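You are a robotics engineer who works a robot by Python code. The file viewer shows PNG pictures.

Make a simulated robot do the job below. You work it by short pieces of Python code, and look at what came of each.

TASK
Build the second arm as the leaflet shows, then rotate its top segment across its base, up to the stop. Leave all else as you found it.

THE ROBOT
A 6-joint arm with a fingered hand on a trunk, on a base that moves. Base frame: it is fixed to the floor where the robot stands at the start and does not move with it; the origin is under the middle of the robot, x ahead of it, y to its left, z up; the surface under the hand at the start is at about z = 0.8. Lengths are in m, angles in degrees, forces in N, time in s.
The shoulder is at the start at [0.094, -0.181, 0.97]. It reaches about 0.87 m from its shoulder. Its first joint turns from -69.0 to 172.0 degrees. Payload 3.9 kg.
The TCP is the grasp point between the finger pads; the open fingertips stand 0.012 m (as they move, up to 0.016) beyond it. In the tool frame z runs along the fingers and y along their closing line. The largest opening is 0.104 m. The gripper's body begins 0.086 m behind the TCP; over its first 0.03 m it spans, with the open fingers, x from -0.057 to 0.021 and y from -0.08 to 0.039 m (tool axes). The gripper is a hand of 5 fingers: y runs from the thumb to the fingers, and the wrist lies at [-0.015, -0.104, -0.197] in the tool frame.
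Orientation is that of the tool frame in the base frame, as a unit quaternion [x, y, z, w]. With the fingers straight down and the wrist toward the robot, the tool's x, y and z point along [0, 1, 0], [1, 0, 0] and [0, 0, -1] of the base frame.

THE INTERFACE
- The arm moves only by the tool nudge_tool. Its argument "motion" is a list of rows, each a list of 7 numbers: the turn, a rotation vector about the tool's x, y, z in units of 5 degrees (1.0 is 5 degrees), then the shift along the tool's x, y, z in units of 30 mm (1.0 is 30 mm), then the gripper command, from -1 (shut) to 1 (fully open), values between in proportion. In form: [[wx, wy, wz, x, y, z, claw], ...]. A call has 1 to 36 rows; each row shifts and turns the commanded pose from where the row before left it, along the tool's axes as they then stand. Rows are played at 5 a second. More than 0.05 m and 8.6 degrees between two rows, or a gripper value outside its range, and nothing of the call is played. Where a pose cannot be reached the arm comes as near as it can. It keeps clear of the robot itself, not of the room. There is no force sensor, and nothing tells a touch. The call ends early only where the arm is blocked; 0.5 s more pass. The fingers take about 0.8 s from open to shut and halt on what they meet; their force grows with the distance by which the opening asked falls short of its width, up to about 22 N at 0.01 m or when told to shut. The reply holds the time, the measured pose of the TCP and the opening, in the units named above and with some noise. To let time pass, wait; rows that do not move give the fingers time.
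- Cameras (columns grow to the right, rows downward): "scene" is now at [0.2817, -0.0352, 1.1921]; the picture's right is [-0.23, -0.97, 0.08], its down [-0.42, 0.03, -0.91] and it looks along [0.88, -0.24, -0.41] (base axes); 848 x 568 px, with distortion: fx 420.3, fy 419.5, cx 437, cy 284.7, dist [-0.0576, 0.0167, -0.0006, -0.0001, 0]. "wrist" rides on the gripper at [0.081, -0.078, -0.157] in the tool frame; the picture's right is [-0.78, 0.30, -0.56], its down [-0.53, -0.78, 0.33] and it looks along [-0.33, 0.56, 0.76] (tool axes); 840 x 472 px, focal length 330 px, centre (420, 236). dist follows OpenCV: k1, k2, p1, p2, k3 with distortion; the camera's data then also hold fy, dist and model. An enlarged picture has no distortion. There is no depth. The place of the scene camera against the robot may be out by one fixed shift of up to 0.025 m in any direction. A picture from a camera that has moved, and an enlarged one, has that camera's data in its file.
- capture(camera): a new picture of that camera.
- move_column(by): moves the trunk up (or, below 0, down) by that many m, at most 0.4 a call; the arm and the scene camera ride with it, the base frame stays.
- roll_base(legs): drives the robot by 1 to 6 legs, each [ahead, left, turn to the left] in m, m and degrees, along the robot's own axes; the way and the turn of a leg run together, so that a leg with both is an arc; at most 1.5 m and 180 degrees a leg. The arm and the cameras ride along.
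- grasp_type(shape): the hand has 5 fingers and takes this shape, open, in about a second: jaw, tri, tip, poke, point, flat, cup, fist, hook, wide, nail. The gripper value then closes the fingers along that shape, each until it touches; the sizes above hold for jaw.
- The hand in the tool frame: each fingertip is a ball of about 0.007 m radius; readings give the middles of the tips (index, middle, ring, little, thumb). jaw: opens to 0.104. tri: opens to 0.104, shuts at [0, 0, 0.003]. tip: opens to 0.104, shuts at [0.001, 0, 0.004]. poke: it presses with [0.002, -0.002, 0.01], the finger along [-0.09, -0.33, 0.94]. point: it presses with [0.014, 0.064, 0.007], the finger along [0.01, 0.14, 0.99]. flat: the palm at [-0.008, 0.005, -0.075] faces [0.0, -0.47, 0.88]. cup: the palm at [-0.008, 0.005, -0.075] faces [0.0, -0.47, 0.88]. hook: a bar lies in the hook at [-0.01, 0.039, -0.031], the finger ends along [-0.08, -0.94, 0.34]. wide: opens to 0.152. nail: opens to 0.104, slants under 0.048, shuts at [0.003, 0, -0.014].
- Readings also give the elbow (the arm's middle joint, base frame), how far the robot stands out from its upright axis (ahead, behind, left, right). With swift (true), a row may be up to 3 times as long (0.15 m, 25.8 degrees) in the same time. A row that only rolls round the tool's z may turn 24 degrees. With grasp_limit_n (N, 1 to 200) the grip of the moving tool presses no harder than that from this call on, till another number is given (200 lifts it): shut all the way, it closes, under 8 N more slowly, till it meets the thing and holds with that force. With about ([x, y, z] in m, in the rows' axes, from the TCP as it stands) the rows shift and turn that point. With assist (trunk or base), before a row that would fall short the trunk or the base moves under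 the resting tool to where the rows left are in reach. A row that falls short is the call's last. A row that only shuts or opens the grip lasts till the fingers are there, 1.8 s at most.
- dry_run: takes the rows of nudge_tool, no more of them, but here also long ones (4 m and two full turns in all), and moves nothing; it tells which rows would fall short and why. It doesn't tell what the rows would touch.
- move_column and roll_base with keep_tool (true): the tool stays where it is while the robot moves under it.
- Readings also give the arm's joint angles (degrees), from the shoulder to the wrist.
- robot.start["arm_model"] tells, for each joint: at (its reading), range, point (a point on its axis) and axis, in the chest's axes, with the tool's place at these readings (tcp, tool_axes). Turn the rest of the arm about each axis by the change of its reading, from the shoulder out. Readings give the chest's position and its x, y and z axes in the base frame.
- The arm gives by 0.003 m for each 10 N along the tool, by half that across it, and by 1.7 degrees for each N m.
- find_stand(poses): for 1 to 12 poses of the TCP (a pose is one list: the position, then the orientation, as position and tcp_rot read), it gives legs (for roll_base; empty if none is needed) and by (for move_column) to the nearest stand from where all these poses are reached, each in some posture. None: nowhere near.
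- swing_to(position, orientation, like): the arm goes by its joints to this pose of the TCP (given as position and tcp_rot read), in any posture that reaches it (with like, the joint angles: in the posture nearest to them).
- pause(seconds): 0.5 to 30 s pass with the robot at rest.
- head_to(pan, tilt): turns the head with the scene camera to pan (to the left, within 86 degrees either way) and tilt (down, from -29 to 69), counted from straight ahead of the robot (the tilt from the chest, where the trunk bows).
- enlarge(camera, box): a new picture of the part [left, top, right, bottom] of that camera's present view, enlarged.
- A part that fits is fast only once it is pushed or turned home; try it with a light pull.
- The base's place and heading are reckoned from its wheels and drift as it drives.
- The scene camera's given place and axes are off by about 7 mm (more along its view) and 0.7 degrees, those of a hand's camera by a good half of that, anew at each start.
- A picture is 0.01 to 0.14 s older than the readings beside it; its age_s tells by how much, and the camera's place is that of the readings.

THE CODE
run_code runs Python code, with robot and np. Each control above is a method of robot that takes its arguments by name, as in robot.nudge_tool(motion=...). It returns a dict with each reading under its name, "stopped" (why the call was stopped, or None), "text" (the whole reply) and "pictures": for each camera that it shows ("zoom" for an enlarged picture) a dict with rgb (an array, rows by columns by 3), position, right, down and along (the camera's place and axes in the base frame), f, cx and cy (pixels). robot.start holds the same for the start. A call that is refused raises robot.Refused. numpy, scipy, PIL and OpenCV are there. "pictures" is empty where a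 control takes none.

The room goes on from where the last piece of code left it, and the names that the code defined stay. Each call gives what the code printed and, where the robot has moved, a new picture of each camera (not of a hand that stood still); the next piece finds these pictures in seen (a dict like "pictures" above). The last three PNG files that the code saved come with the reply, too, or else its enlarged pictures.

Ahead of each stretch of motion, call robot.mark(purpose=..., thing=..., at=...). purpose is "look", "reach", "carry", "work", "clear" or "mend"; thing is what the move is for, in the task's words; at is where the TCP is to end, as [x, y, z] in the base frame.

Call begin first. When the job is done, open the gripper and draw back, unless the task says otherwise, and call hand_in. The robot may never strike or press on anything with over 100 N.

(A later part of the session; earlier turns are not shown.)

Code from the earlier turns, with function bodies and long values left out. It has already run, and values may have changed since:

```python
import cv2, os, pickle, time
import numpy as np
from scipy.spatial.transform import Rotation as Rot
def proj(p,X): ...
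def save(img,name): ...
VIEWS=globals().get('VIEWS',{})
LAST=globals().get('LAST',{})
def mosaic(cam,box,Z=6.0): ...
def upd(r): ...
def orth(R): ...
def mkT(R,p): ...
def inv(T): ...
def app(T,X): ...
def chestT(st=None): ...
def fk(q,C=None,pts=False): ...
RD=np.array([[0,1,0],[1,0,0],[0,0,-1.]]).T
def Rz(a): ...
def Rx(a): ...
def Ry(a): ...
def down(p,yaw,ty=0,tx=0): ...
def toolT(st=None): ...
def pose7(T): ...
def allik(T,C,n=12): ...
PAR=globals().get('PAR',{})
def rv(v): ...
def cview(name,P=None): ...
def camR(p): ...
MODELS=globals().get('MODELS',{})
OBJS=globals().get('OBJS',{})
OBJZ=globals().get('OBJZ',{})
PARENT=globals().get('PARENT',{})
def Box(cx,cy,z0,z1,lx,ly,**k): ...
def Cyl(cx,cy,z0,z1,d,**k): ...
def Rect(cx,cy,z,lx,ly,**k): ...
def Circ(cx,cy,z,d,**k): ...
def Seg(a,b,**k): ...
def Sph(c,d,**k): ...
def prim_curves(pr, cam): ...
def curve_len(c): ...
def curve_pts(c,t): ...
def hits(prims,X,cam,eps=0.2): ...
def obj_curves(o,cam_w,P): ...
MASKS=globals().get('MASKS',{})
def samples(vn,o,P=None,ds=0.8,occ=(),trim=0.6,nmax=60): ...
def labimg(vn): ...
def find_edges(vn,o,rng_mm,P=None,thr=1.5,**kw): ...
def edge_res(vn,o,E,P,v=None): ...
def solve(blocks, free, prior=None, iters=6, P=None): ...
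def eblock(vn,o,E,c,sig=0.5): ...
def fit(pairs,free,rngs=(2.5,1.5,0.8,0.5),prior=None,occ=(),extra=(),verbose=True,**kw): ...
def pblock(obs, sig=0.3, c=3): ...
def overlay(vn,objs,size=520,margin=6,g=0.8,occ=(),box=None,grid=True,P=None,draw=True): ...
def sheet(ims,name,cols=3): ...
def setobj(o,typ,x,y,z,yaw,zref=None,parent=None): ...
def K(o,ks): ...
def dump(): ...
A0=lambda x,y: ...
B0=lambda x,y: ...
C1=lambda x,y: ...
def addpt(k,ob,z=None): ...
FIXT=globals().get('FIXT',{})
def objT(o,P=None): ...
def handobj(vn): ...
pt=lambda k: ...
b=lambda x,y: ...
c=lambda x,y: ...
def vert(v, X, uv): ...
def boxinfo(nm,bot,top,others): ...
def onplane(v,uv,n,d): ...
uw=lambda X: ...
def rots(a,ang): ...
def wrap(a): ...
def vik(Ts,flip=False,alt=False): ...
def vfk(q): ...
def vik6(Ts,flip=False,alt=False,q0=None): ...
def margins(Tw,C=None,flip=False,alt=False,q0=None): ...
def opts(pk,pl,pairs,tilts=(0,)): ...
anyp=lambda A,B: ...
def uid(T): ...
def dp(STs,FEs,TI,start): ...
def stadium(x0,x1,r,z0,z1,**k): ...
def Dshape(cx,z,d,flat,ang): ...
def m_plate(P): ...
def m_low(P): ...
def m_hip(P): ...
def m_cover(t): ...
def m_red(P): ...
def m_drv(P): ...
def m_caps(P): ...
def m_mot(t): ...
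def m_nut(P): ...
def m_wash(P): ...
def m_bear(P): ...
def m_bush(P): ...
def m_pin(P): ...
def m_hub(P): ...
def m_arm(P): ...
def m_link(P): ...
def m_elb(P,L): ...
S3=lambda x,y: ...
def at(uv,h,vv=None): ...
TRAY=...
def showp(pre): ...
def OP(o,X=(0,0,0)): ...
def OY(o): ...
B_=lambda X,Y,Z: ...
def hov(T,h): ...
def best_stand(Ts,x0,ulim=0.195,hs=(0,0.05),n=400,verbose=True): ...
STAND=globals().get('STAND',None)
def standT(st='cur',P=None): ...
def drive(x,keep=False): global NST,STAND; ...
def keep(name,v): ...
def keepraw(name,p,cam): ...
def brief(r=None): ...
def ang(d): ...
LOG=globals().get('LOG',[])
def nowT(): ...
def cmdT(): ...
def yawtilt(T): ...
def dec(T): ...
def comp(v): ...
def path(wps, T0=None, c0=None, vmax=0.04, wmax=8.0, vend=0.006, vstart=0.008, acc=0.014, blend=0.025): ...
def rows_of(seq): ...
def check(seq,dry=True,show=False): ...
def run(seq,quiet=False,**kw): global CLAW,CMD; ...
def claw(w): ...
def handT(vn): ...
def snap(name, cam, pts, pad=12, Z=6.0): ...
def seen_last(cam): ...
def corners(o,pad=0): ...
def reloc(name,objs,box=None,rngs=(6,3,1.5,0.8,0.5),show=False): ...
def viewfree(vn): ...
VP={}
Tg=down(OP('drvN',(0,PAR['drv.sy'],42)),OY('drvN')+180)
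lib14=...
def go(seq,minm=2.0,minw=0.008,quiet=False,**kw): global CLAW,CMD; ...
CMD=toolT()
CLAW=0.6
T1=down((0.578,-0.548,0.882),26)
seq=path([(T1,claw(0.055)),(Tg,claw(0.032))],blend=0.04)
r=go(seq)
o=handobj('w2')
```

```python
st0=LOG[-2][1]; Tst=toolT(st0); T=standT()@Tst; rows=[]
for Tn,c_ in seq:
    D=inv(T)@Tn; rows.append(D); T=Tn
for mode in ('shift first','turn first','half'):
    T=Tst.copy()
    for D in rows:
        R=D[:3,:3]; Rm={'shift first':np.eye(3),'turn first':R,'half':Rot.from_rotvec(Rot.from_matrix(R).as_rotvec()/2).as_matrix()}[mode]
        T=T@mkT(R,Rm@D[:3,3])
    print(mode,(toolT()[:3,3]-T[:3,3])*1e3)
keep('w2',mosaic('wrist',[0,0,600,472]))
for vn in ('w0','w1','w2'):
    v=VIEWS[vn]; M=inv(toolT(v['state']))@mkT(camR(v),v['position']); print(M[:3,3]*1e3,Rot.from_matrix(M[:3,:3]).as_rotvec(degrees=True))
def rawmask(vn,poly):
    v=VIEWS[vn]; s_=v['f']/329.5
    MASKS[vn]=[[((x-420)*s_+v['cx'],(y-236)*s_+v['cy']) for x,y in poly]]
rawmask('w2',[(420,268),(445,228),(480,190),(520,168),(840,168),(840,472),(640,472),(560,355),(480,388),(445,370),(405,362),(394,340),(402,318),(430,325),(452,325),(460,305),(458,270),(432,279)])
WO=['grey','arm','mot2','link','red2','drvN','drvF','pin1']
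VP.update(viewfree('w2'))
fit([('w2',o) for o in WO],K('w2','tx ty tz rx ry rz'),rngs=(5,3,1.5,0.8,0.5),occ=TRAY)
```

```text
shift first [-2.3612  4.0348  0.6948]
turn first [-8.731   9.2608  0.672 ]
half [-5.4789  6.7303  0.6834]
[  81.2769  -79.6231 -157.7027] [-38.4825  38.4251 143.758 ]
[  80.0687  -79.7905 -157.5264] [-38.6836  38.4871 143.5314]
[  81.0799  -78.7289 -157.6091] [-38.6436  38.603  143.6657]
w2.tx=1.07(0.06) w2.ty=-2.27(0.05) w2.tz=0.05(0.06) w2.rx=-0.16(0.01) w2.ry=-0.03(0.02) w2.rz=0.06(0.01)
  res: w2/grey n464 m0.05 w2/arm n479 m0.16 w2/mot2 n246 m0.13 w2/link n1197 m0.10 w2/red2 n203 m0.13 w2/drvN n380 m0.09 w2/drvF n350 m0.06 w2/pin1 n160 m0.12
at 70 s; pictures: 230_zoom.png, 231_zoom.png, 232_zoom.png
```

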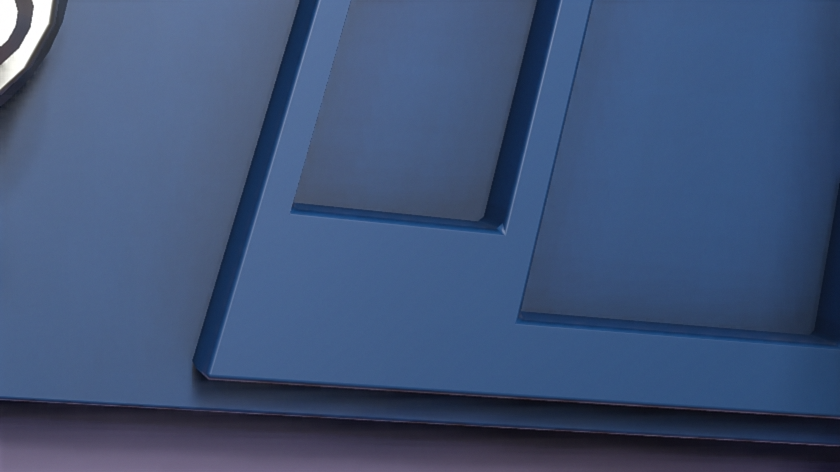

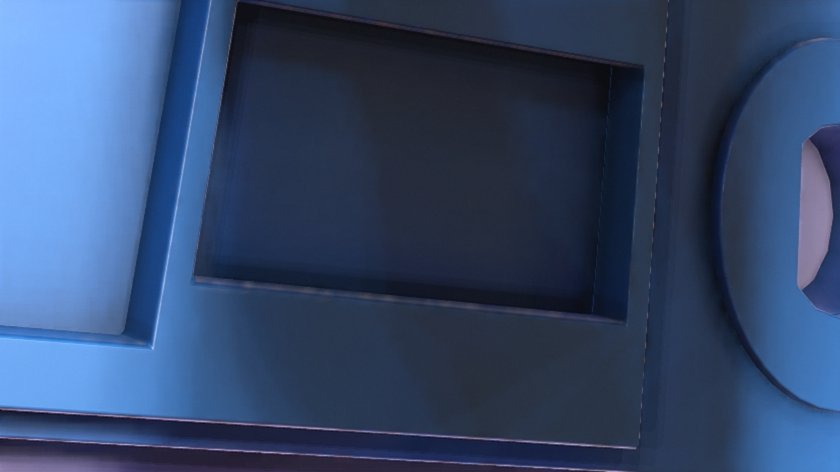

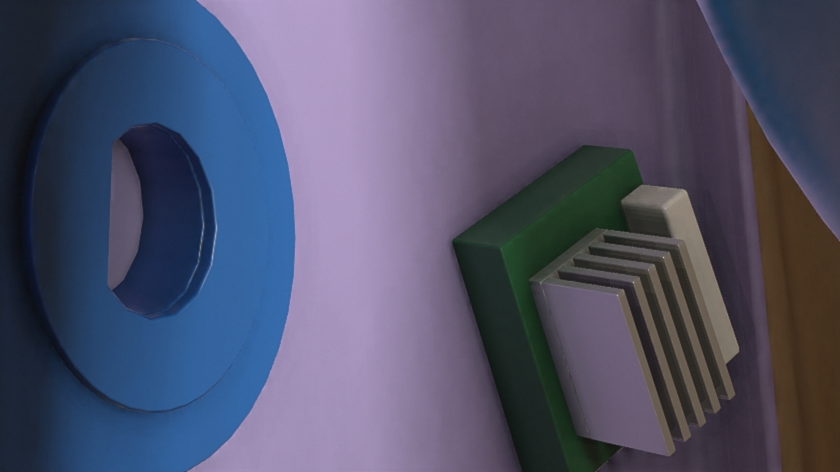

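```python
d=robot.dry_run(motion=[[0,0,0,0,0,0,CLAW]]); print(d)
print(LOG[-1][2])
print(app(toolT(),np.array(LAST['fingertips'])))
p=seen_last('wrist'); print(p['position'],VIEWS['w2']['position'],r['pictures']['wrist']['position'] if r['pictures'] else None)
print((fk(LAST['joint angles'])[:3,3]-toolT()[:3,3])*1e3)
save(np.zeros((8,8,3),np.uint8),'z.png')
```

```text
{'stopped': None, 'text': 'every row is in reach\nfingertips at the last pose, as now bent (base frame): [[0.545, -0.571, 0.842], [0.535, -0.596, 0.893], [0.546, -0.609, 0.901], [0.553, -0.617, 0.908], [0.515, -0.606, 0.843]]', 'every row is in reach': '', 'fingertips at the last pose, as now bent (base frame)': [[0.545, -0.571, 0.842], [0.535, -0.596, 0.893], [0.546, -0.609, 0.901], [0.553, -0.617, 0.908], [0.515, -0.606, 0.843]], 'pictures': {}}
t: 69.9
position: [0.5296, -0.5851, 0.8467]
tcp_rot: [0.348, 0.938, -0.001, 0.0]
width: 0.0314
shape: tip
fingertips: [[-0.0001, 0.0223, 0.0041], [-0.0091, -0.0042, -0.0471], [-0.0249, -0.007, -0.0548], [-0.0366, -0.0077, -0.0625], [0.0003, -0.0243, 0.0036]]
joint angles: [-5.0, 67.8, 0.0, 77.1, 103.8, -61.1, -67.7]
elbow: [0.1972, -0.5579, 1.1457]
joints allow a turn about the tool's z of: [30.0, -60.0]
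trunk travel left (down, up): [-0.378, 0.079]
robot x, y, heading: [0.1117, -0.0776, 5.8]
stands out: [0.423, 0.303, 0.296, 0.687]
chest position: [0.0908, -0.0852, 1.2751]
chest axes: [[0.9949, 0.0996, -0.0174], [-0.0995, 0.995, 0.0044], [0.0178, -0.0027, 0.9998]]
head pan, tilt: [-32.1, 46.0]
[[ 0.5442 -0.5683  0.8426]
 [ 0.5338 -0.5941  0.8938]
 [ 0.5439 -0.6065  0.9015]
 [ 0.5524 -0.6147  0.9092]
 [ 0.5135 -0.6033  0.8431]]
[ 0.4169 -0.5916  1.0044] [ 0.4169 -0.5916  1.0044] None
[-0.9369  0.6091  3.0923]
at 70 s; pictures: scene, wrist, z.png
```

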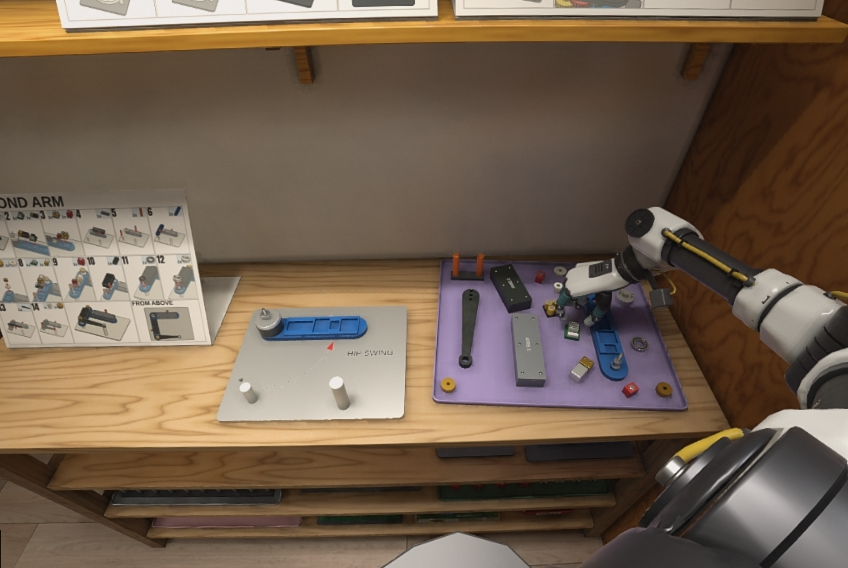

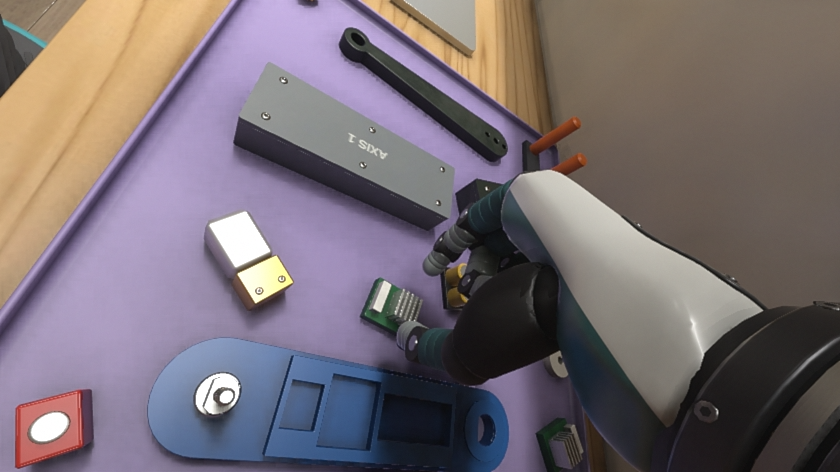

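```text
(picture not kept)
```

```python
lib15=r'''
def getcmd(n=10,verbose=True):
    rng=np.random.default_rng(len(LOG)); tips=np.array(LAST['fingertips']); A=[];B=[]
    for i in range(n):
        s=rng.normal(size=3); s*=0.3/np.linalg.norm(s) if i%2 else 0.003
        d=robot.dry_run(motion=[[0,0,0,*map(float,s/0.03),CLAW]]); k=[k for k in d if k.startswith('fingertips')]
        if not k: continue
        F=np.array(d[k[0]]); A.append(tips+s); B.append(F)
    A=np.vstack(A); B=np.vstack(B); a,b=A.mean(0),B.mean(0); R=orth((B-b).T@(A-a)); T=mkT(R,b-R@a)
    res=app(T,A)-B
    if verbose:
        D=inv(CMD)@T; print('getcmd n',len(A),'rms %.2f'%(res.std()*1e3),'vs tracked mm',((T[:3,3]-CMD[:3,3])*1e3).round(2),'deg',Rot.from_matrix(D[:3,:3]).as_rotvec(degrees=True).round(2),'reading-cmd',((toolT()[:3,3]-T[:3,3])*1e3).round(2))
    return T
'''
open('lib15.py','w').write(lib15); exec(lib15)
t0=time.time(); T=getcmd(14); print(time.time()-t0); print(dec(T)); print(robot.dry_run(motion=[[0,0,0,10,0,0,CLAW]])['text'])
```

```text
getcmd n 70 rms 0.42 vs tracked mm [-1.01  1.68 -0.03] deg [ 0.16 -0.03 -0.08] reading-cmd [-1.35  2.36  0.73]
3.1004459857940674
[ 0.5309 -0.5875  0.846  49.3611  0.1624 -0.0278]
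would fall short: row 1 (row 1: joint 4 at its end (1 is at the shoulder); short by 0.233 m and 0.0 degrees; no clear posture reaches the last pose from here; it does with the base -0.2 m ahead and 0.0 to the left; with assist the robot looks for a place from which the rows are in reach)
fingertips at the last pose, as now bent (base frame): [[0.318, -0.375, 0.842], [0.308, -0.401, 0.893], [0.318, -0.414, 0.901], [0.326, -0.422, 0.908], [0.288, -0.41, 0.843]]
at 70 s; pictures: scene, wrist
```

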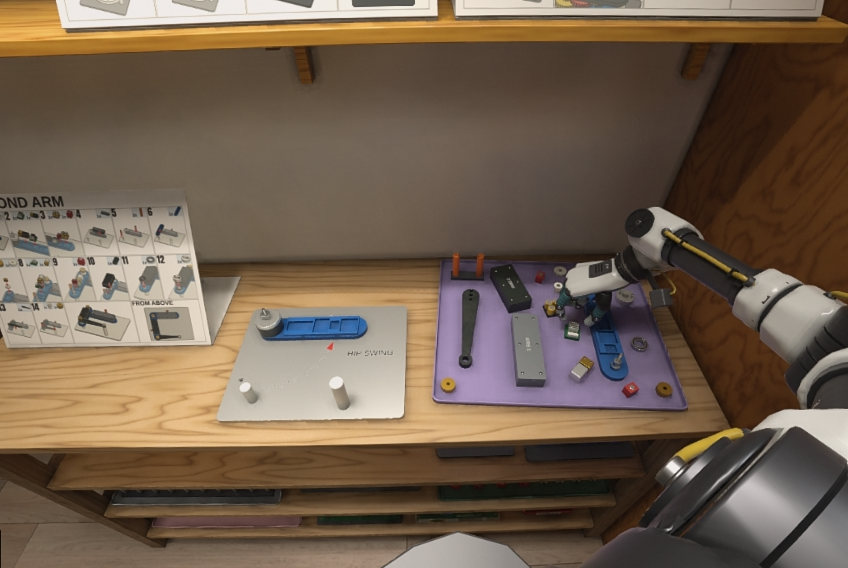

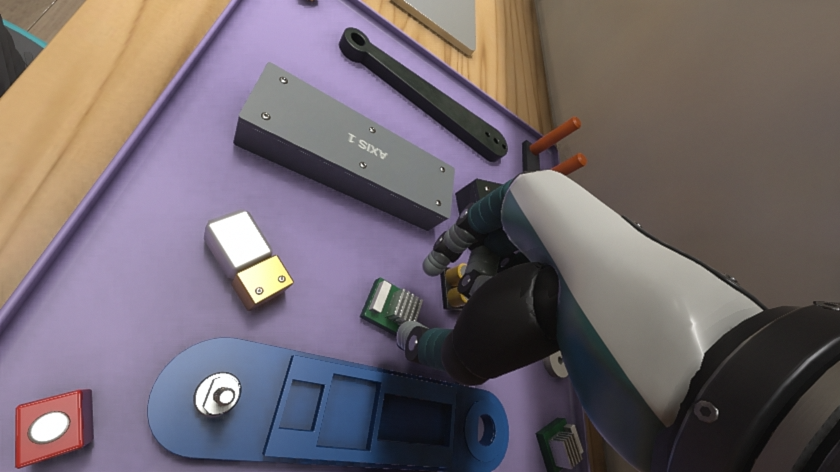

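```python
CMD=T
keep('s6',mosaic('scene',[215,250,690,425]))
viewfree('s6')
fit([('s6',o) for o in ['base','low','grey','arm','nutL','nutR','red2','mot2','bear','black','pin1','pin2']],K('s6','tx ty tz rx ry rz'),rngs=(4,2,1,0.5),occ=TRAY+['low','hip'])
print(VIEWS['s6']['position'],VIEWS['s5']['position'],VIEWS['s6']['along'],VIEWS['s5']['along'])
o=handobj('s6'); FIXT[o]=cmdT()
v=cview('s6'); uv=proj(v,app(cmdT(),np.array(LAST['fingertips'])[[0,4]]))
sheet([overlay('s6',[o,'drvN'],size=900,box=[*(uv.min(0)-130),*(uv.max(0)+130)])],'m.png')
```

```text
s6.tx=-0.31(0.16) s6.ty=0.00(0.16) s6.tz=-0.12(0.13) s6.rx=0.01(0.01) s6.ry=-0.02(0.01) s6.rz=0.00(0.00)
  res: s6/base n639 m0.12 s6/low n1067 m0.06 s6/grey n542 m0.04 s6/arm n529 m0.12 s6/nutL n139 m0.10 s6/nutR n135 m0.11 s6/red2 n233 m0.06 s6/mot2 n199 m0.13 s6/bear n170 m0.06 s6/black n542 m0.05 s6/pin1 n163 m0.12 s6/pin2 n170 m0.13
[ 0.2065 -0.1302  1.4619] [ 0.2067 -0.1296  1.4611] [ 0.6101 -0.3067 -0.7306] [ 0.6098 -0.307  -0.7307]
at 70 s; pictures: m.png
```

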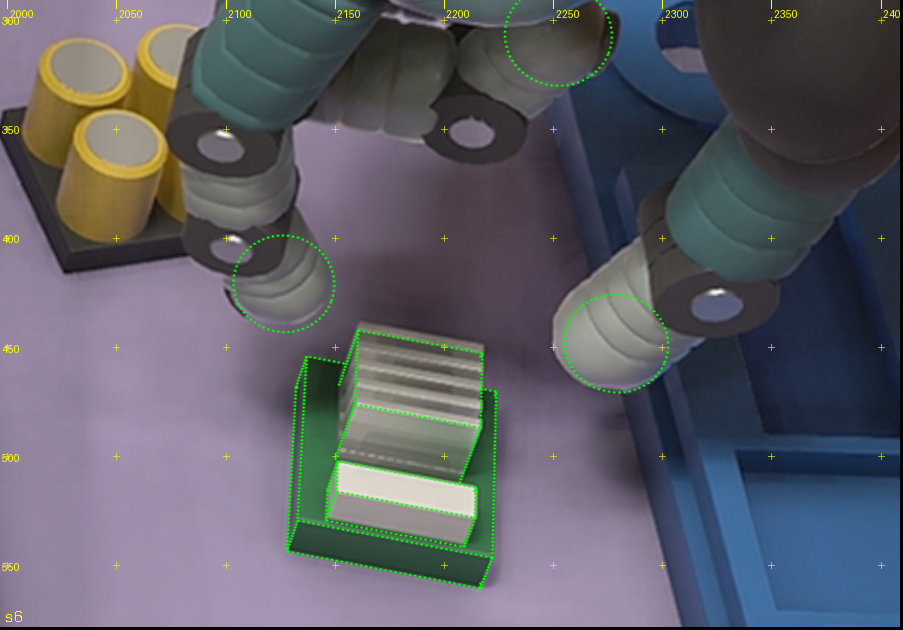

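```python
lib16=r'''
HALTS=globals().get('HALTS',{}); CTX=globals().get('CTX',{'h':None})
M0=inv(toolT(VIEWS['w0']['state']))@mkT(camR(VIEWS['w0']),VIEWS['w0']['position'])
FL=mkT(RD.T,[0,0,0])
def halt():
    key=(LAST['t'],STAND)
    for h,d in HALTS.items():
        if d['key']==key: d['cmd']=CMD.copy(); CTX['h']=h; return h
    h='H%d'%len(HALTS); HALTS[h]=dict(key=key,cmd=CMD.copy(),stand=STAND,state=dict(LAST)); CTX['h']=h
    for k in ('tx','ty','tz','rx','ry','rz'): PAR[h+'.'+k]=0.0
    return h
def haltT(h,P=None):
    P=PAR if P is None else P; d=HALTS[h]; T=standT(d['stand'],P)@d['cmd']; g=lambda k:P.get(h+'.'+k,0.0)
    return mkT(rv([g('rx'),g('ry'),g('rz')])@T[:3,:3],T[:3,3]+np.array([g('tx'),g('ty'),g('tz')])*1e-3)
_cview0=cview if '_cview0' not in globals() else _cview0
def cview(name,P=None):
    P=PAR if P is None else P; v=VIEWS[name]
    if 'halt' in v: CTX['h']=v['halt']
    if v['cam']!='wrist' or 'halt' not in v: return _cview0(name,P)
    g=lambda k:P.get('w.'+k,0.0)
    T=haltT(v['halt'],P)@M0@mkT(rv([g('rx'),g('ry'),g('rz')]),np.array([g('tx'),g('ty'),g('tz')])*1e-3); R=T[:3,:3]
    q={k:v[k] for k in v if k in('rgb','f','cx','cy','cam','state')}
    q.update(position=T[:3,3],right=R[:,0],down=R[:,1],along=R[:,2],R=R); return q
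def localT(o,P=None):
    P=PAR if P is None else P; g=lambda k:P.get(o+'.'+k,0.0)
    z=g('z')+(P[OBJZ[o]] if o in OBJZ else 0)
    return mkT(rv([g('rx'),g('ry'),0])@rv([0,0,g('yaw')]),np.array([g('x'),g('y'),z])*1e-3)
def objT(o,P=None):
    P=PAR if P is None else P
    if o in FIXT: return FIXT[o]
    if o=='HAND': return haltT(CTX['h'],P)@FL
    if o=='TIPS': return haltT(CTX['h'],P)
    T=localT(o,P)
    return objT(PARENT[o],P)@T if o in PARENT else T
def setT(o,T,parent=None):
    L=inv(objT(parent))@T if parent else T; z=L[:3,2]; ax=np.cross([0,0,1.],z); s=np.linalg.norm(ax)
    r=ax/max(s,1e-12)*np.degrees(np.arctan2(s,z[2])); Y=rv(r).T@L[:3,:3]
    setobj(o,OBJS[o],*(L[:3,3]*1e3),ang(Y[:2,0]),parent=parent); PAR[o+'.rx'],PAR[o+'.ry']=r[0],r[1]
def m_tips(P):
    t=np.array(HALTS[CTX['h']]['state']['fingertips'])*1e3
    return [Sph(t[0],12.8),Sph(t[4],16.0)]
MODELS['tips']=m_tips; OBJS['TIPS']='tips'
def keep(name,v):
    v['stand']=STAND; v['halt']=halt(); VIEWS[name]=v
    pickle.dump(v,open('v_%s.pkl'%name,'wb')); return v
def keepraw(name,p,cam):
    v=dict(p); v['cam']=cam; v['state']=dict(LAST); v['stand']=STAND; v['halt']=halt(); VIEWS[name]=v; return v
def HP(h,st=1.5,sr=0.3): return {**{h+'.'+k:(0,st) for k in ('tx','ty','tz')},**{h+'.'+k:(0,sr) for k in ('rx','ry','rz')}}
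def dump(): pickle.dump((PAR,OBJS,OBJZ,PARENT,MASKS,HALTS),open('state.pkl','wb'))
def cleanpng():
    save(np.zeros((4,4,3),np.uint8),'z.png')
'''
open('lib16.py','w').write(lib16); exec(lib16)
h=halt(); VIEWS['w2']['halt']=h; VIEWS['s6']['halt']=h
fit([('w2',o) for o in WO],list(HP(h)),rngs=(2,1,0.5),occ=TRAY,prior=HP(h))
fit([('w2','drvN'),('s6','drvN'),('s5','drvN'),('s1','drvN'),('s0','drvN')],K('drvN','x y yaw')+K('drv','l w h sy sh sl sw cy ch cl cw'),rngs=(1,0.6,0.4))
fit([('w2','mot2'),('s6','mot2'),('s1','mot2'),('w0','mot2')],K('mot2','x y yaw')+K('m2','w h bl sx sy sd'),rngs=(0.8,0.5,0.4))
sheet([overlay('w2',['drvN','TIPS'],size=600),overlay('w2',['mot2'],size=700,margin=22)],'m.png')
```

```text
H0.tx=0.70(0.02) H0.ty=0.34(0.02) H0.tz=0.88(0.03) H0.rx=0.00(0.01) H0.ry=-0.13(0.02) H0.rz=-0.17(0.01)
  res: w2/grey n464 m0.05 w2/arm n475 m0.16 w2/mot2 n247 m0.12 w2/link n1197 m0.11 w2/red2 n203 m0.13 w2/drvN n380 m0.09 w2/drvF n349 m0.05 w2/pin1 n160 m0.12
drvN.x=530.27(0.06) drvN.y=-586.60(0.05) drvN.yaw=-130.68(0.10) drv.l=27.75(0.05) drv.w=31.43(0.14) drv.h=7.73(0.06) drv.sy=4.36(0.10) drv.sh=20.42(0.09) drv.sl=17.92(0.06) drv.sw=14.39(0.10) drv.cy=-11.75(0.10) drv.ch=14.33(0.08) drv.cl=19.71(0.09) drv.cw=5.83(0.09)
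  res: w2/drvN n383 m0.07 s6/drvN n464 m0.07 s5/drvN n467 m0.07 s1/drvN n449 m0.07 s0/drvN n437 m0.07
mot2.x=451.28(0.06) mot2.y=-541.90(0.06) mot2.yaw=108.52(0.23) m2.w=21.35(0.07) m2.h=21.07(0.07) m2.bl=17.24(0.08) m2.sx=4.09(0.13) m2.sy=5.97(0.11) m2.sd=3.53(0.16)
  res: w2/mot2 n236 m0.07 s6/mot2 n199 m0.12 s1/mot2 n200 m0.09 w0/mot2 n106 m0.11
at 70 s; pictures: m.png
```

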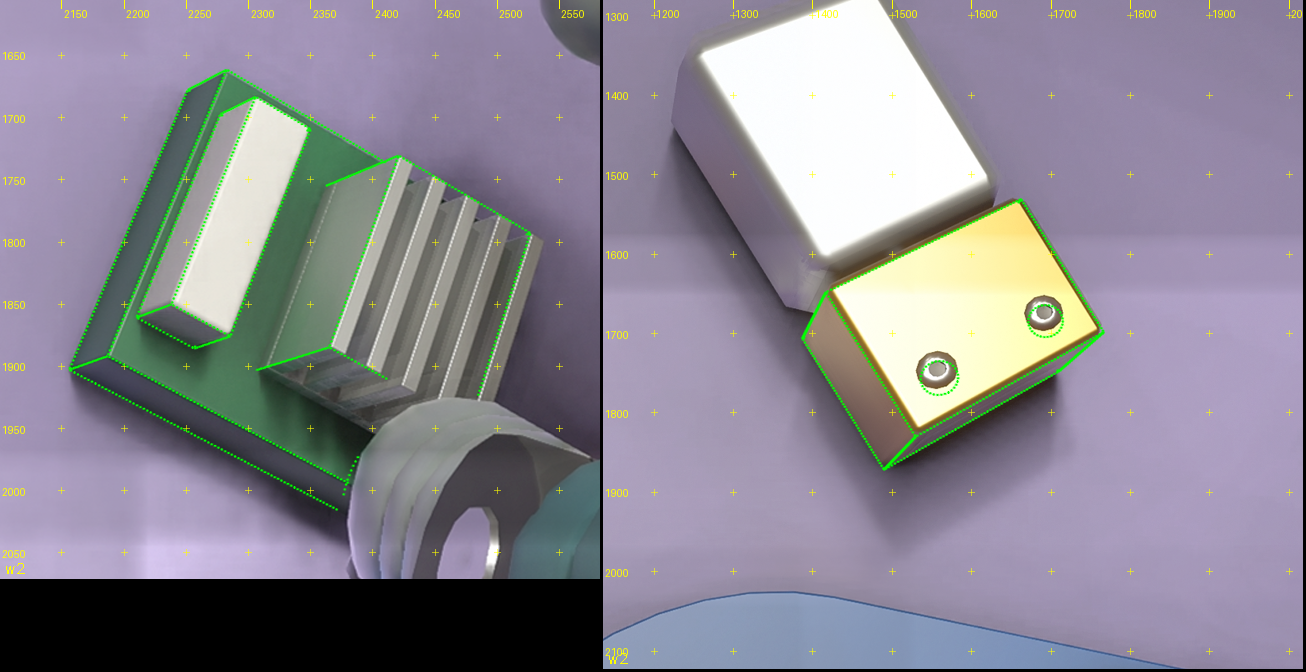

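```python
lib17=r'''
def aim(T,h=None):
    h=h or CTX['h']; g=lambda k:PAR.get(h+'.'+k,0.0)
    return mkT(rv([g('rx'),g('ry'),g('rz')]).T@T[:3,:3],T[:3,3]-np.array([g('tx'),g('ty'),g('tz')])*1e-3)
def pinchpt():
    t=np.array(LAST['fingertips']); m=(t[0]+t[4])/2; m[1]+=0.0007; return m
def pinch(o,X,dyaw,ty=0,pp=None):
    T=down(OP(o,X),OY(o)+dyaw,ty=ty); T[:3,3]-=T[:3,:3]@(pinchpt() if pp is None else np.array(pp)); return T
def newhalt():
    old=CTX['h']; h=halt()
    if h!=old:
        for k in ('tx','ty','tz','rx','ry','rz'): PAR[h+'.'+k]=PAR[old+'.'+k]
    return h
HM=[(420,268),(445,228),(480,190),(520,168),(840,168),(840,472),(640,472),(560,355),(480,388),(445,370),(405,362),(394,340),(402,318),(430,325),(452,325),(460,305),(458,270),(432,279)]
def handmask(vn):
    v=cview(vn); s_=v['f']/329.5; H=objT('TIPS'); t=np.array(v['state']['fingertips'])
    up=lambda L:[((x-420)*s_+v['cx'],(y-236)*s_+v['cy']) for x,y in L]
    def disc(c,r):
        X=app(H,c); u=proj(v,X); rr=r*v['f']/((X-v['position'])@v['along'])*1.06
        return [u+rr*np.array([np.cos(a),np.sin(a)]) for a in np.linspace(0,6.28,24)]
    hull=lambda P:cv2.convexHull(np.float32(P)).reshape(-1,2).tolist()
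    MASKS[vn]=[up([(503,200),(520,168),(840,168),(840,472),(640,472),(560,355),(490,388),(455,372),(446,345),(458,305),(456,275),(470,235)]),
      hull(disc(t[0],0.0072)+up([(485,188),(520,180),(505,232)])+disc(t[0]+[0,0.010,-0.02],0.0085)),hull(disc(t[4],0.0088)+disc(t[4]+[0,-0.014,-0.014],0.0098)+up([(455,325),(460,385)]))]
def wsnap(name,objs,extra=None,pad=14):
    newhalt(); P_=[corners(o) for o in objs]+([np.array(extra).reshape(-1,3)] if extra is not None else [])
    snap(name,'wrist',np.vstack(P_),pad=pad); handmask(name); return name
def locate(vn,objs,rngs=(2.5,1.5,0.8,0.5),st=1.5,sr=0.2,keys=None):
    h=VIEWS[vn]['halt']; pr={k:(PAR[k],s) for k,(m,s) in HP(h,st,sr).items()}
    fit([(vn,o) for o in objs],K(h,keys) if keys else list(pr),rngs=rngs,occ=SOLID(),prior=pr)
def SOLID(): return TRAY+['low','hip','base','mot1']
'''
open('lib17.py','w').write(lib17); exec(lib17)
PAR.update({'drv.sw':15.7,'drv.sy':5.0,'m2.sx':4.6})
Tg=aim(pinch('drvN',(0,5.0,16),180))
seq=path([(hov(Tg,0.014),None),(Tg,None)],vmax=0.012,vend=0.003); seq+=[(Tg,-1.0)]
r=go(seq); print(r['fingertips'])
wsnap('w3',['drvN','mot2'])
locate('w3',['mot2'],keys='tx ty')
fit([('w3','drvN')],K('drvN','x y yaw'))
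sheet([overlay('w3',['drvN','TIPS'],size=700,margin=12)],'m.png')
```

```text
rows 4 min margin 33 at 0 end 34 wall 0.070 max dq 5 end q [  2  61   0  70  97 -66 -72]
t 72.6 pos [ 535.1 -589.3  822.1] yaw 49.7 z-axis [-0.003  0.003 -1.   ] w 0.0127 q [0.1, 62.1, 0.0, 71.7, 98.6, -65.0, -71.1] stopped None
   meas-cmd mm [ 1.47  0.71 -0.88] deg(tool) [-0.12  0.16 -0.18]
[[-0.0002, 0.0153, 0.0042], [-0.0089, -0.0027, -0.0543], [-0.0254, -0.0065, -0.0614], [-0.0359, -0.0075, -0.0671], [0.0012, -0.011, 0.0041]]
H1.tx=0.72(0.05) H1.ty=-0.68(0.05)
  res: w3/mot2 n246 m0.07
drvN.x=531.86(0.08) drvN.y=-585.28(0.07) drvN.yaw=-131.88(0.31)
  res: w3/drvN n313 m0.12
at 73 s; pictures: scene, wrist, m.png
```

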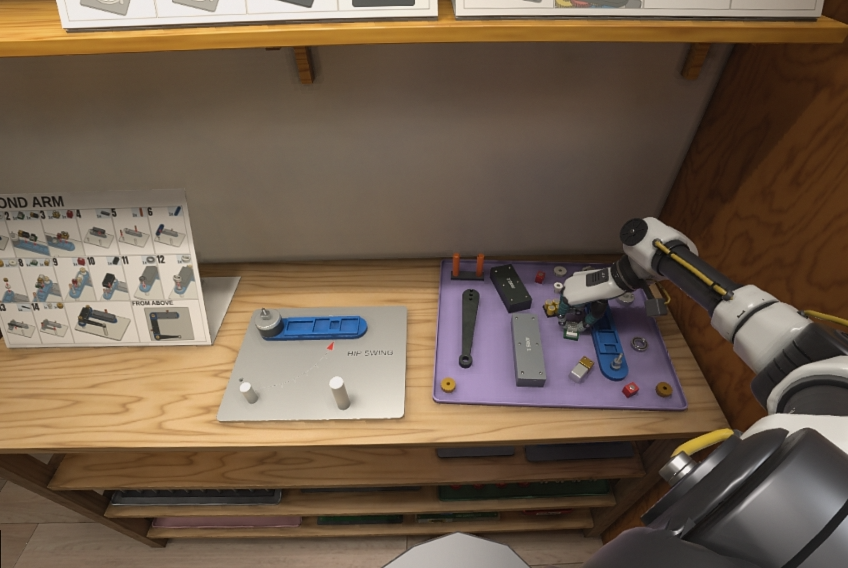

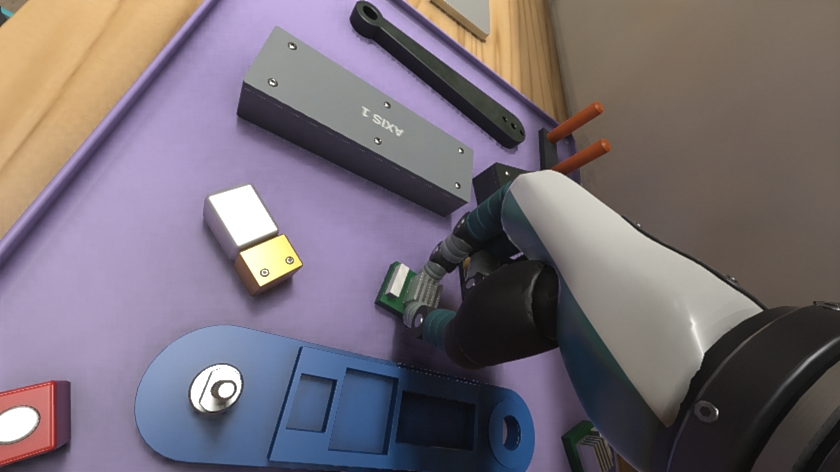

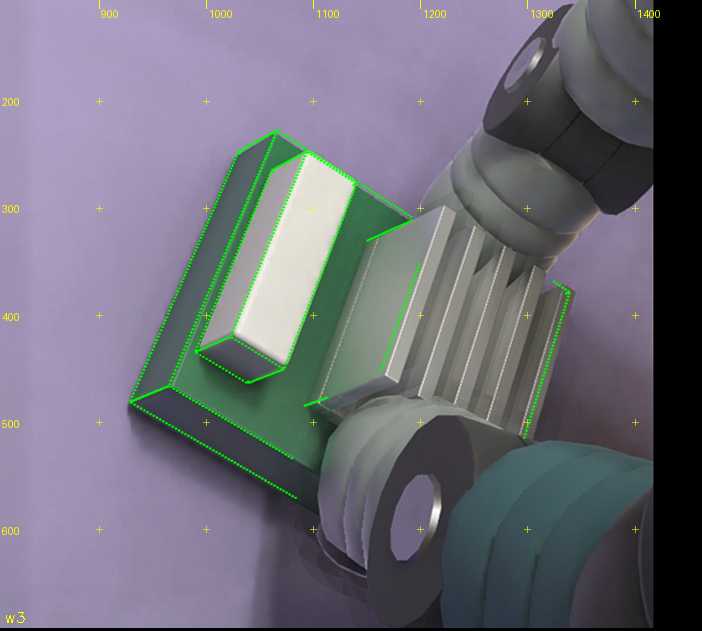

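```python
def ssnap(name,objs,ref,pad=8,show=False):
    newhalt(); snap(name,'scene',np.vstack([corners(o) for o in objs+ref]),pad=pad); pr=viewfree(name)
    pr={k:(0,0.5 if '.t' in k else 0.05) for k in pr}
    fit([(name,o) for o in ref],list(pr),prior=pr,rngs=(1.5,0.8,0.5),occ=SOLID())
ssnap('s7',['drvN'],['grey','mot2','red2'])
pr={'drvN.z':(0,0.4),'drvN.rx':(0,3),'drvN.ry':(0,3)}
fit([('w3','drvN'),('s7','drvN')],K('drvN','x y z yaw rx ry'),prior=pr,rngs=(1.2,0.8,0.5,0.3))
sheet([overlay('w3',['drvN'],size=600,margin=6),overlay('s7',['drvN','TIPS'],size=600,margin=6)],'m.png')
```

```text
s7.tx=0.06(0.34) s7.ty=-0.04(0.33) s7.tz=-0.05(0.29) s7.rx=-0.01(0.03) s7.ry=-0.01(0.03) s7.rz=-0.00(0.02)
  res: s7/grey n543 m0.03 s7/mot2 n198 m0.13 s7/red2 n232 m0.06
drvN.x=531.44(0.09) drvN.y=-585.60(0.08) drvN.z=0.01(0.12) drvN.yaw=-132.27(0.23) drvN.rx=-1.24(0.37) drvN.ry=1.29(0.36)
  res: w3/drvN n269 m0.06 s7/drvN n430 m0.16
at 73 s; pictures: m.png
```

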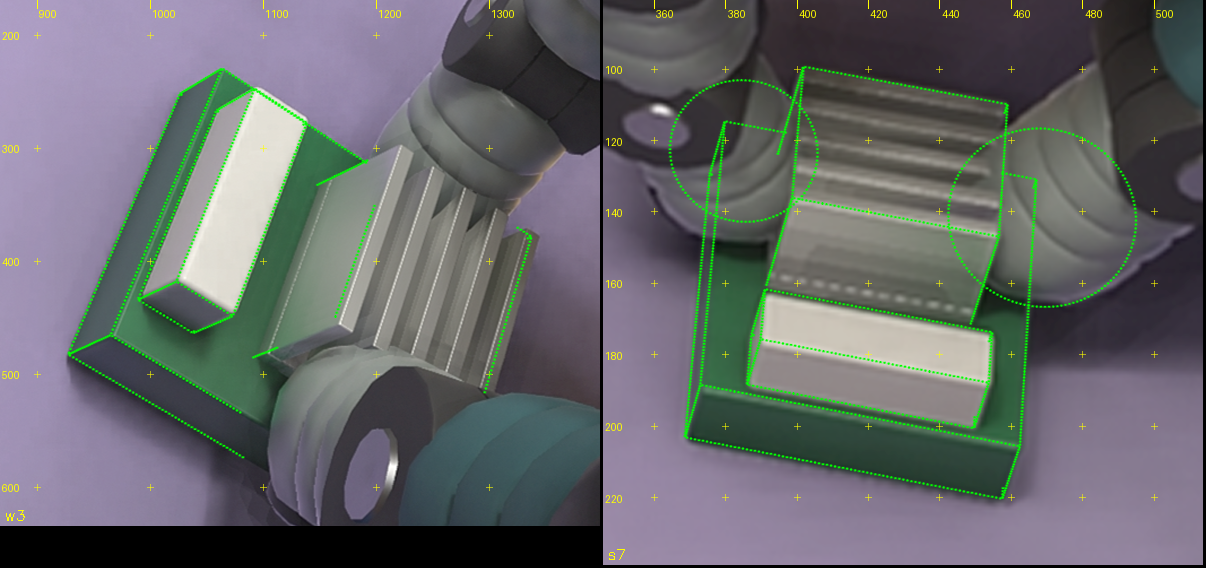

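```python
def m_drv(P):
    h=P['drv.h']; t=P['drv.ft']; sw=P['drv.sw']
    return [Box(0,0,0,h,P['drv.l'],P['drv.w']),Box(0,P['drv.cy'],h,P['drv.ch'],P['drv.cl'],P['drv.cw']),Box(0,P['drv.sy'],h,P['drv.sh'],P['drv.sl'],sw,edges=False)]+[Rect(0,P['drv.sy']+i*(sw-t)/4,P['drv.sh'],P['drv.sl'],t) for i in (-2,-1,0,1,2)]+[Seg((i*P['drv.sl']/2,P['drv.sy']+j*sw/2,h),(i*P['drv.sl']/2,P['drv.sy']+j*sw/2,P['drv.sh'])) for i in (-1,1) for j in (-1,1)]
MODELS['drv']=m_drv; PAR['drv.ft']=1.35
held=objT('drvN'); setobj('d0','drv',530.27,-586.6,0,-130.68,zref='zt')
fit([('w2','d0'),('s6','d0'),('s1','d0'),('w1','d0'),('w2','drvF'),('w1','drvF'),('s1','drvF')],K('d0','x y yaw')+K('drvF','x y yaw')+K('drv','l w h sy sh sl sw cy ch cl cw ft'),rngs=(0.6,0.4,0.3))
cl=[((1063,228),(-13.9,-15.7,7.7)),((966,465),(13.9,-15.7,7.7)),((928,481),(13.9,-15.7,0)),((1222,299),(-9,-2.85,20.4)),((1167,456),(9,-2.85,20.4)),((1344,375),(-9,12.85,20.4)),((1094,246),(-9.85,-14.7,14.3)),((1024,418),(9.85,-14.7,14.3))]
cl=[(u,(-X[0],X[1],X[2])) for u,X in cl] if np.linalg.norm(proj(cview('w3'),OP('drvN',cl[0][1]))-cl[0][0])>50 else cl
bl=pblock([('w3',np.array(u,float),'drvN',X) for u,X in cl],sig=0.15)
pr={'drvN.z':(0,1.0),'drvN.rx':(0,6),'drvN.ry':(0,6)}
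solve([bl],K('drvN','x y z yaw rx ry'),pr); showp('drvN.'); print(bl[0](PAR)[0].round(2))
MASKS['s7']=[[(350,80),(400,80),(396,150),(350,152)],[(459,100),(520,80),(520,170),(455,168)]]
fit([('w3','drvN'),('s7','drvN')],K('drvN','x y z yaw rx ry'),prior=pr,rngs=(0.6,0.4,0.3))
sheet([overlay('w3',['drvN'],size=600,margin=6),overlay('s7',['drvN'],size=600,margin=6)],'m.png')
```

```text
d0.x=530.35(0.03) d0.y=-586.73(0.03) d0.yaw=-130.73(0.11) drvF.x=642.00(0.04) drvF.y=-725.03(0.04) drvF.yaw=-273.05(0.14) drv.l=27.75(0.05) drv.w=31.73(0.07) drv.h=7.44(0.05) drv.sy=4.96(0.03) drv.sh=20.57(0.04) drv.sl=17.90(0.06) drv.sw=15.93(0.05) drv.cy=-12.00(0.05) drv.ch=14.43(0.06) drv.cl=19.62(0.10) drv.cw=5.85(0.07) drv.ft=1.56(0.03)
  res: w2/d0 n552 m0.06 s6/d0 n636 m0.08 s1/d0 n625 m0.09 w1/d0 n507 m0.06 w2/drvF n534 m0.03 w1/drvF n509 m0.02 s1/drvF n565 m0.04
drvN.x=530.7 drvN.y=-585.7 drvN.z=1.6 drvN.yaw=-132.1 drvN.rx=-1.2 drvN.ry=1.6
[ 0.22 -0.08  0.08  0.07  0.08  0.19 -0.15 -0.25 -0.18  0.09 -0.25  0.16  0.02 -0.1   0.14 -0.07]
drvN.x=530.70(0.13) drvN.y=-585.96(0.10) drvN.z=2.09(0.13) drvN.yaw=-132.28(0.29) drvN.rx=-1.93(0.46) drvN.ry=1.14(0.44)
  res: w3/drvN n409 m0.08 s7/drvN n412 m0.15
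at 73 s; pictures: m.png
```

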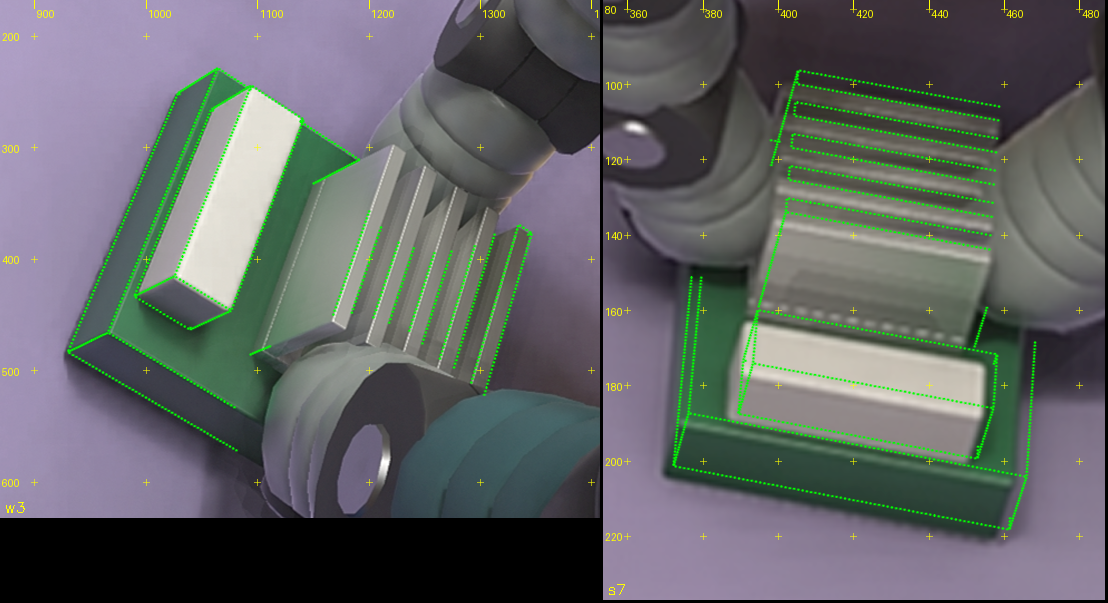

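```python
wsnap('w4',['drvN','mot2','grey','link'],pad=5)
locate('w4',['mot2','grey','link','arm','pin1','pin2'])
pr={'drvN.z':(0,1.0),'drvN.rx':(0,4),'drvN.ry':(0,4)}
PAR.update({'drvN.z':0,'drvN.x':531.44,'drvN.y':-585.6})
fit([('w4','drvN'),('s7','drvN')],K('drvN','x y z yaw rx ry'),prior=pr,rngs=(0.7,0.5,0.3))
print('reading-cmd',(nowT()[:3,3]-cmdT()[:3,3])*1e3, 'cam-based reading',((standT()@mkT(camR(VIEWS['w4']),VIEWS['w4']['position'])@inv(M0))[:3,3]-cmdT()[:3,3])*1e3)
sheet([overlay('w4',['drvN'],size=500,margin=6),overlay('s7',['drvN'],size=500,margin=6)],'m.png')
```

```text
H1.tx=1.18(0.02) H1.ty=0.08(0.02) H1.tz=-0.57(0.04) H1.rx=-0.03(0.02) H1.ry=-0.17(0.02) H1.rz=0.20(0.01)
  res: w4/mot2 n245 m0.07 w4/grey n460 m0.04 w4/link n1123 m0.10 w4/arm n362 m0.13
drvN.x=531.06(0.09) drvN.y=-585.18(0.08) drvN.z=0.37(0.10) drvN.yaw=-131.92(0.24) drvN.rx=-1.56(0.34) drvN.ry=1.34(0.32)
  res: w4/drvN n415 m0.05 s7/drvN n542 m0.09
reading-cmd [ 1.4744  0.7083 -0.8769] cam-based reading [ 1.6869  1.9288 -1.9748]
at 73 s; pictures: m.png
```

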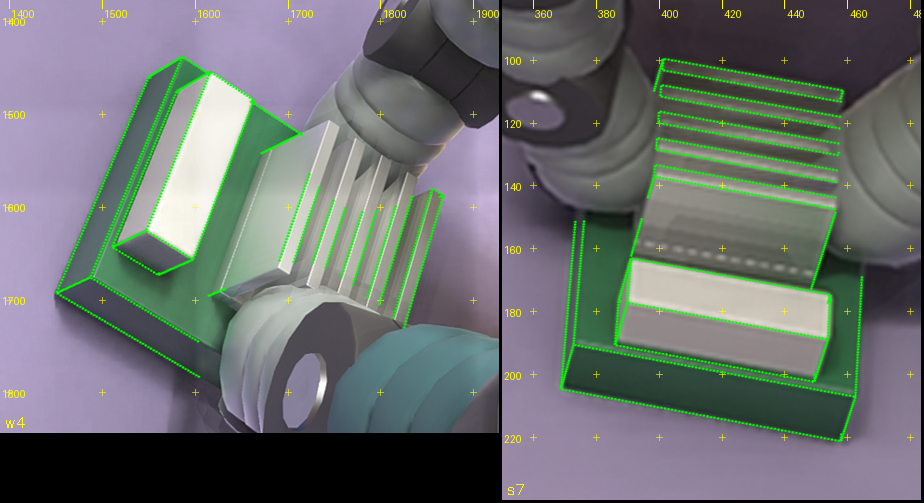

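```python
lib18=r'''
def grab(o): setT(o,objT(o),'HAND'); showp(o+'.')
def toolfor(o,Tobj): return Tobj@inv(localT(o))@inv(FL)
def onobj(p,X,yaw=0): return objT(p)@mkT(Rz(yaw),np.array(X,float)*1e-3)
def score(seq):
    C=standT()@chestT(); Ts=np.array([T for T,c in seq]); q=np.array([LAST['joint angles']],float); M=[]; Wl=[]; dq=0
    for T in Ts:
        q2,m,wall,E,W=margins([T],C,q0=q); dq=max(dq,np.abs(q2-q).max()); q=q2; M.append(m[0]); Wl.append(wall[0])
    return min(M),min(Wl),dq
def travel(Tg,z0,z1,cl=None,cl0=None,yaw=None,vup=0.02,vdown=0.016,vend=0.004,want=7,zm=None,vmax=0.045,mid=None):
    # rise to z0, cross, come down from z1 onto Tg; bends the way if the arm needs it
    a=dec(cmdT()); g=dec(Tg); g[3]=a[3]+wrap(g[3]-a[3]) if yaw is None else g[3]+360*round((yaw-g[3])/360)
    up=a.copy(); up[2]=max(z0,a[2]); ov=g.copy(); ov[2]=max(z1,g[2])
    def mk(d):
        w=[]
        if up[2]>a[2]+1e-4: w.append((up,cl0,vup))
        if d is not None:
            m=(up+ov)/2; m[:4]+=d; m[2]=max(m[2],zm or 0); w.append((m,None if cl is None else (cl+(CLAW if cl0 is None else cl0))/2,vmax))
        w.append((ov,cl,vmax))
        if ov[2]>g[2]+1e-4: w.append((g,cl,vdown))
        return path(w,vend=vend,blend=0.03 if d is None else 0.06,vmax=vmax) if False else path2(w,vend,vmax)
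    best=None; rng=np.random.default_rng(0)
    cands=[mid] if mid is not None else [None if zm is None else np.zeros(4)]+[np.r_[rng.normal(size=2)*s,0,rng.normal()*s*350] for s in np.linspace(0.02,0.09,60)]
    for d in cands:
        seq=mk(None if d is None else np.array(d,float)); m,w_,dq=score(seq); sc=min(m,w_*600,want)-0.02*len(seq)-0.1*max(dq-25,0)
        if best is None or sc>best[0]: best=(sc,seq,d)
        if min(m,w_*600)>=want and dq<30: break
    if best[2] is not None: print('bend',np.round(best[2],3))
    return best[1]
def path2(w,vend,vmax): return path(w,vend=vend,vmax=vmax,blend=0.03)
'''
open('lib18.py','w').write(lib18); exec(lib18)
grab('drvN')
goal=lambda z:onobj('base',(PAR['b.p2x'],0,z))
Tg=aim(toolfor('drvN',goal(PAR['b.hf']+4)))
robot.mark(purpose='carry',thing='driver board',at=[float(x) for x in Tg[:3,3]])
seq=travel(Tg,0.878,0.875); r=go(seq)
wsnap('w5',['drvN','low','hip'],pad=5)
locate('w5',['low','hip'])
sheet([overlay('w5',['drvN','low','hip'],size=1100,occ=SOLID())],'m.png')
```

```text
drvN.x=1.2 drvN.y=6.0 drvN.z=-18.0 drvN.yaw=178.4 drvN.rx=0.1 drvN.ry=2.0
rows 18 min margin 24 at 16 end 24 wall 0.055 max dq 8 end q [ 51   1   0  45  36 -76 -65]
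t 77.2 pos [ 757.3 -154.9  848.5] yaw 66.6 z-axis [ 0.011  0.032 -0.999] w 0.0127 q [49.1, 1.1, 0.0, 47.8, 35.3, -77.5, -63.8] stopped None
   meas-cmd mm [-0.8  -0.1   0.65] deg(tool) [0.06 0.07 0.05]
H2.tx=0.51(0.06) H2.ty=-1.14(0.04) H2.tz=-0.33(0.12) H2.rx=0.00(0.07) H2.ry=-0.26(0.09) H2.rz=0.09(0.03)
  res: w5/low n841 m0.05 w5/hip n209 m0.11
at 77 s; pictures: scene, wrist, m.png
```

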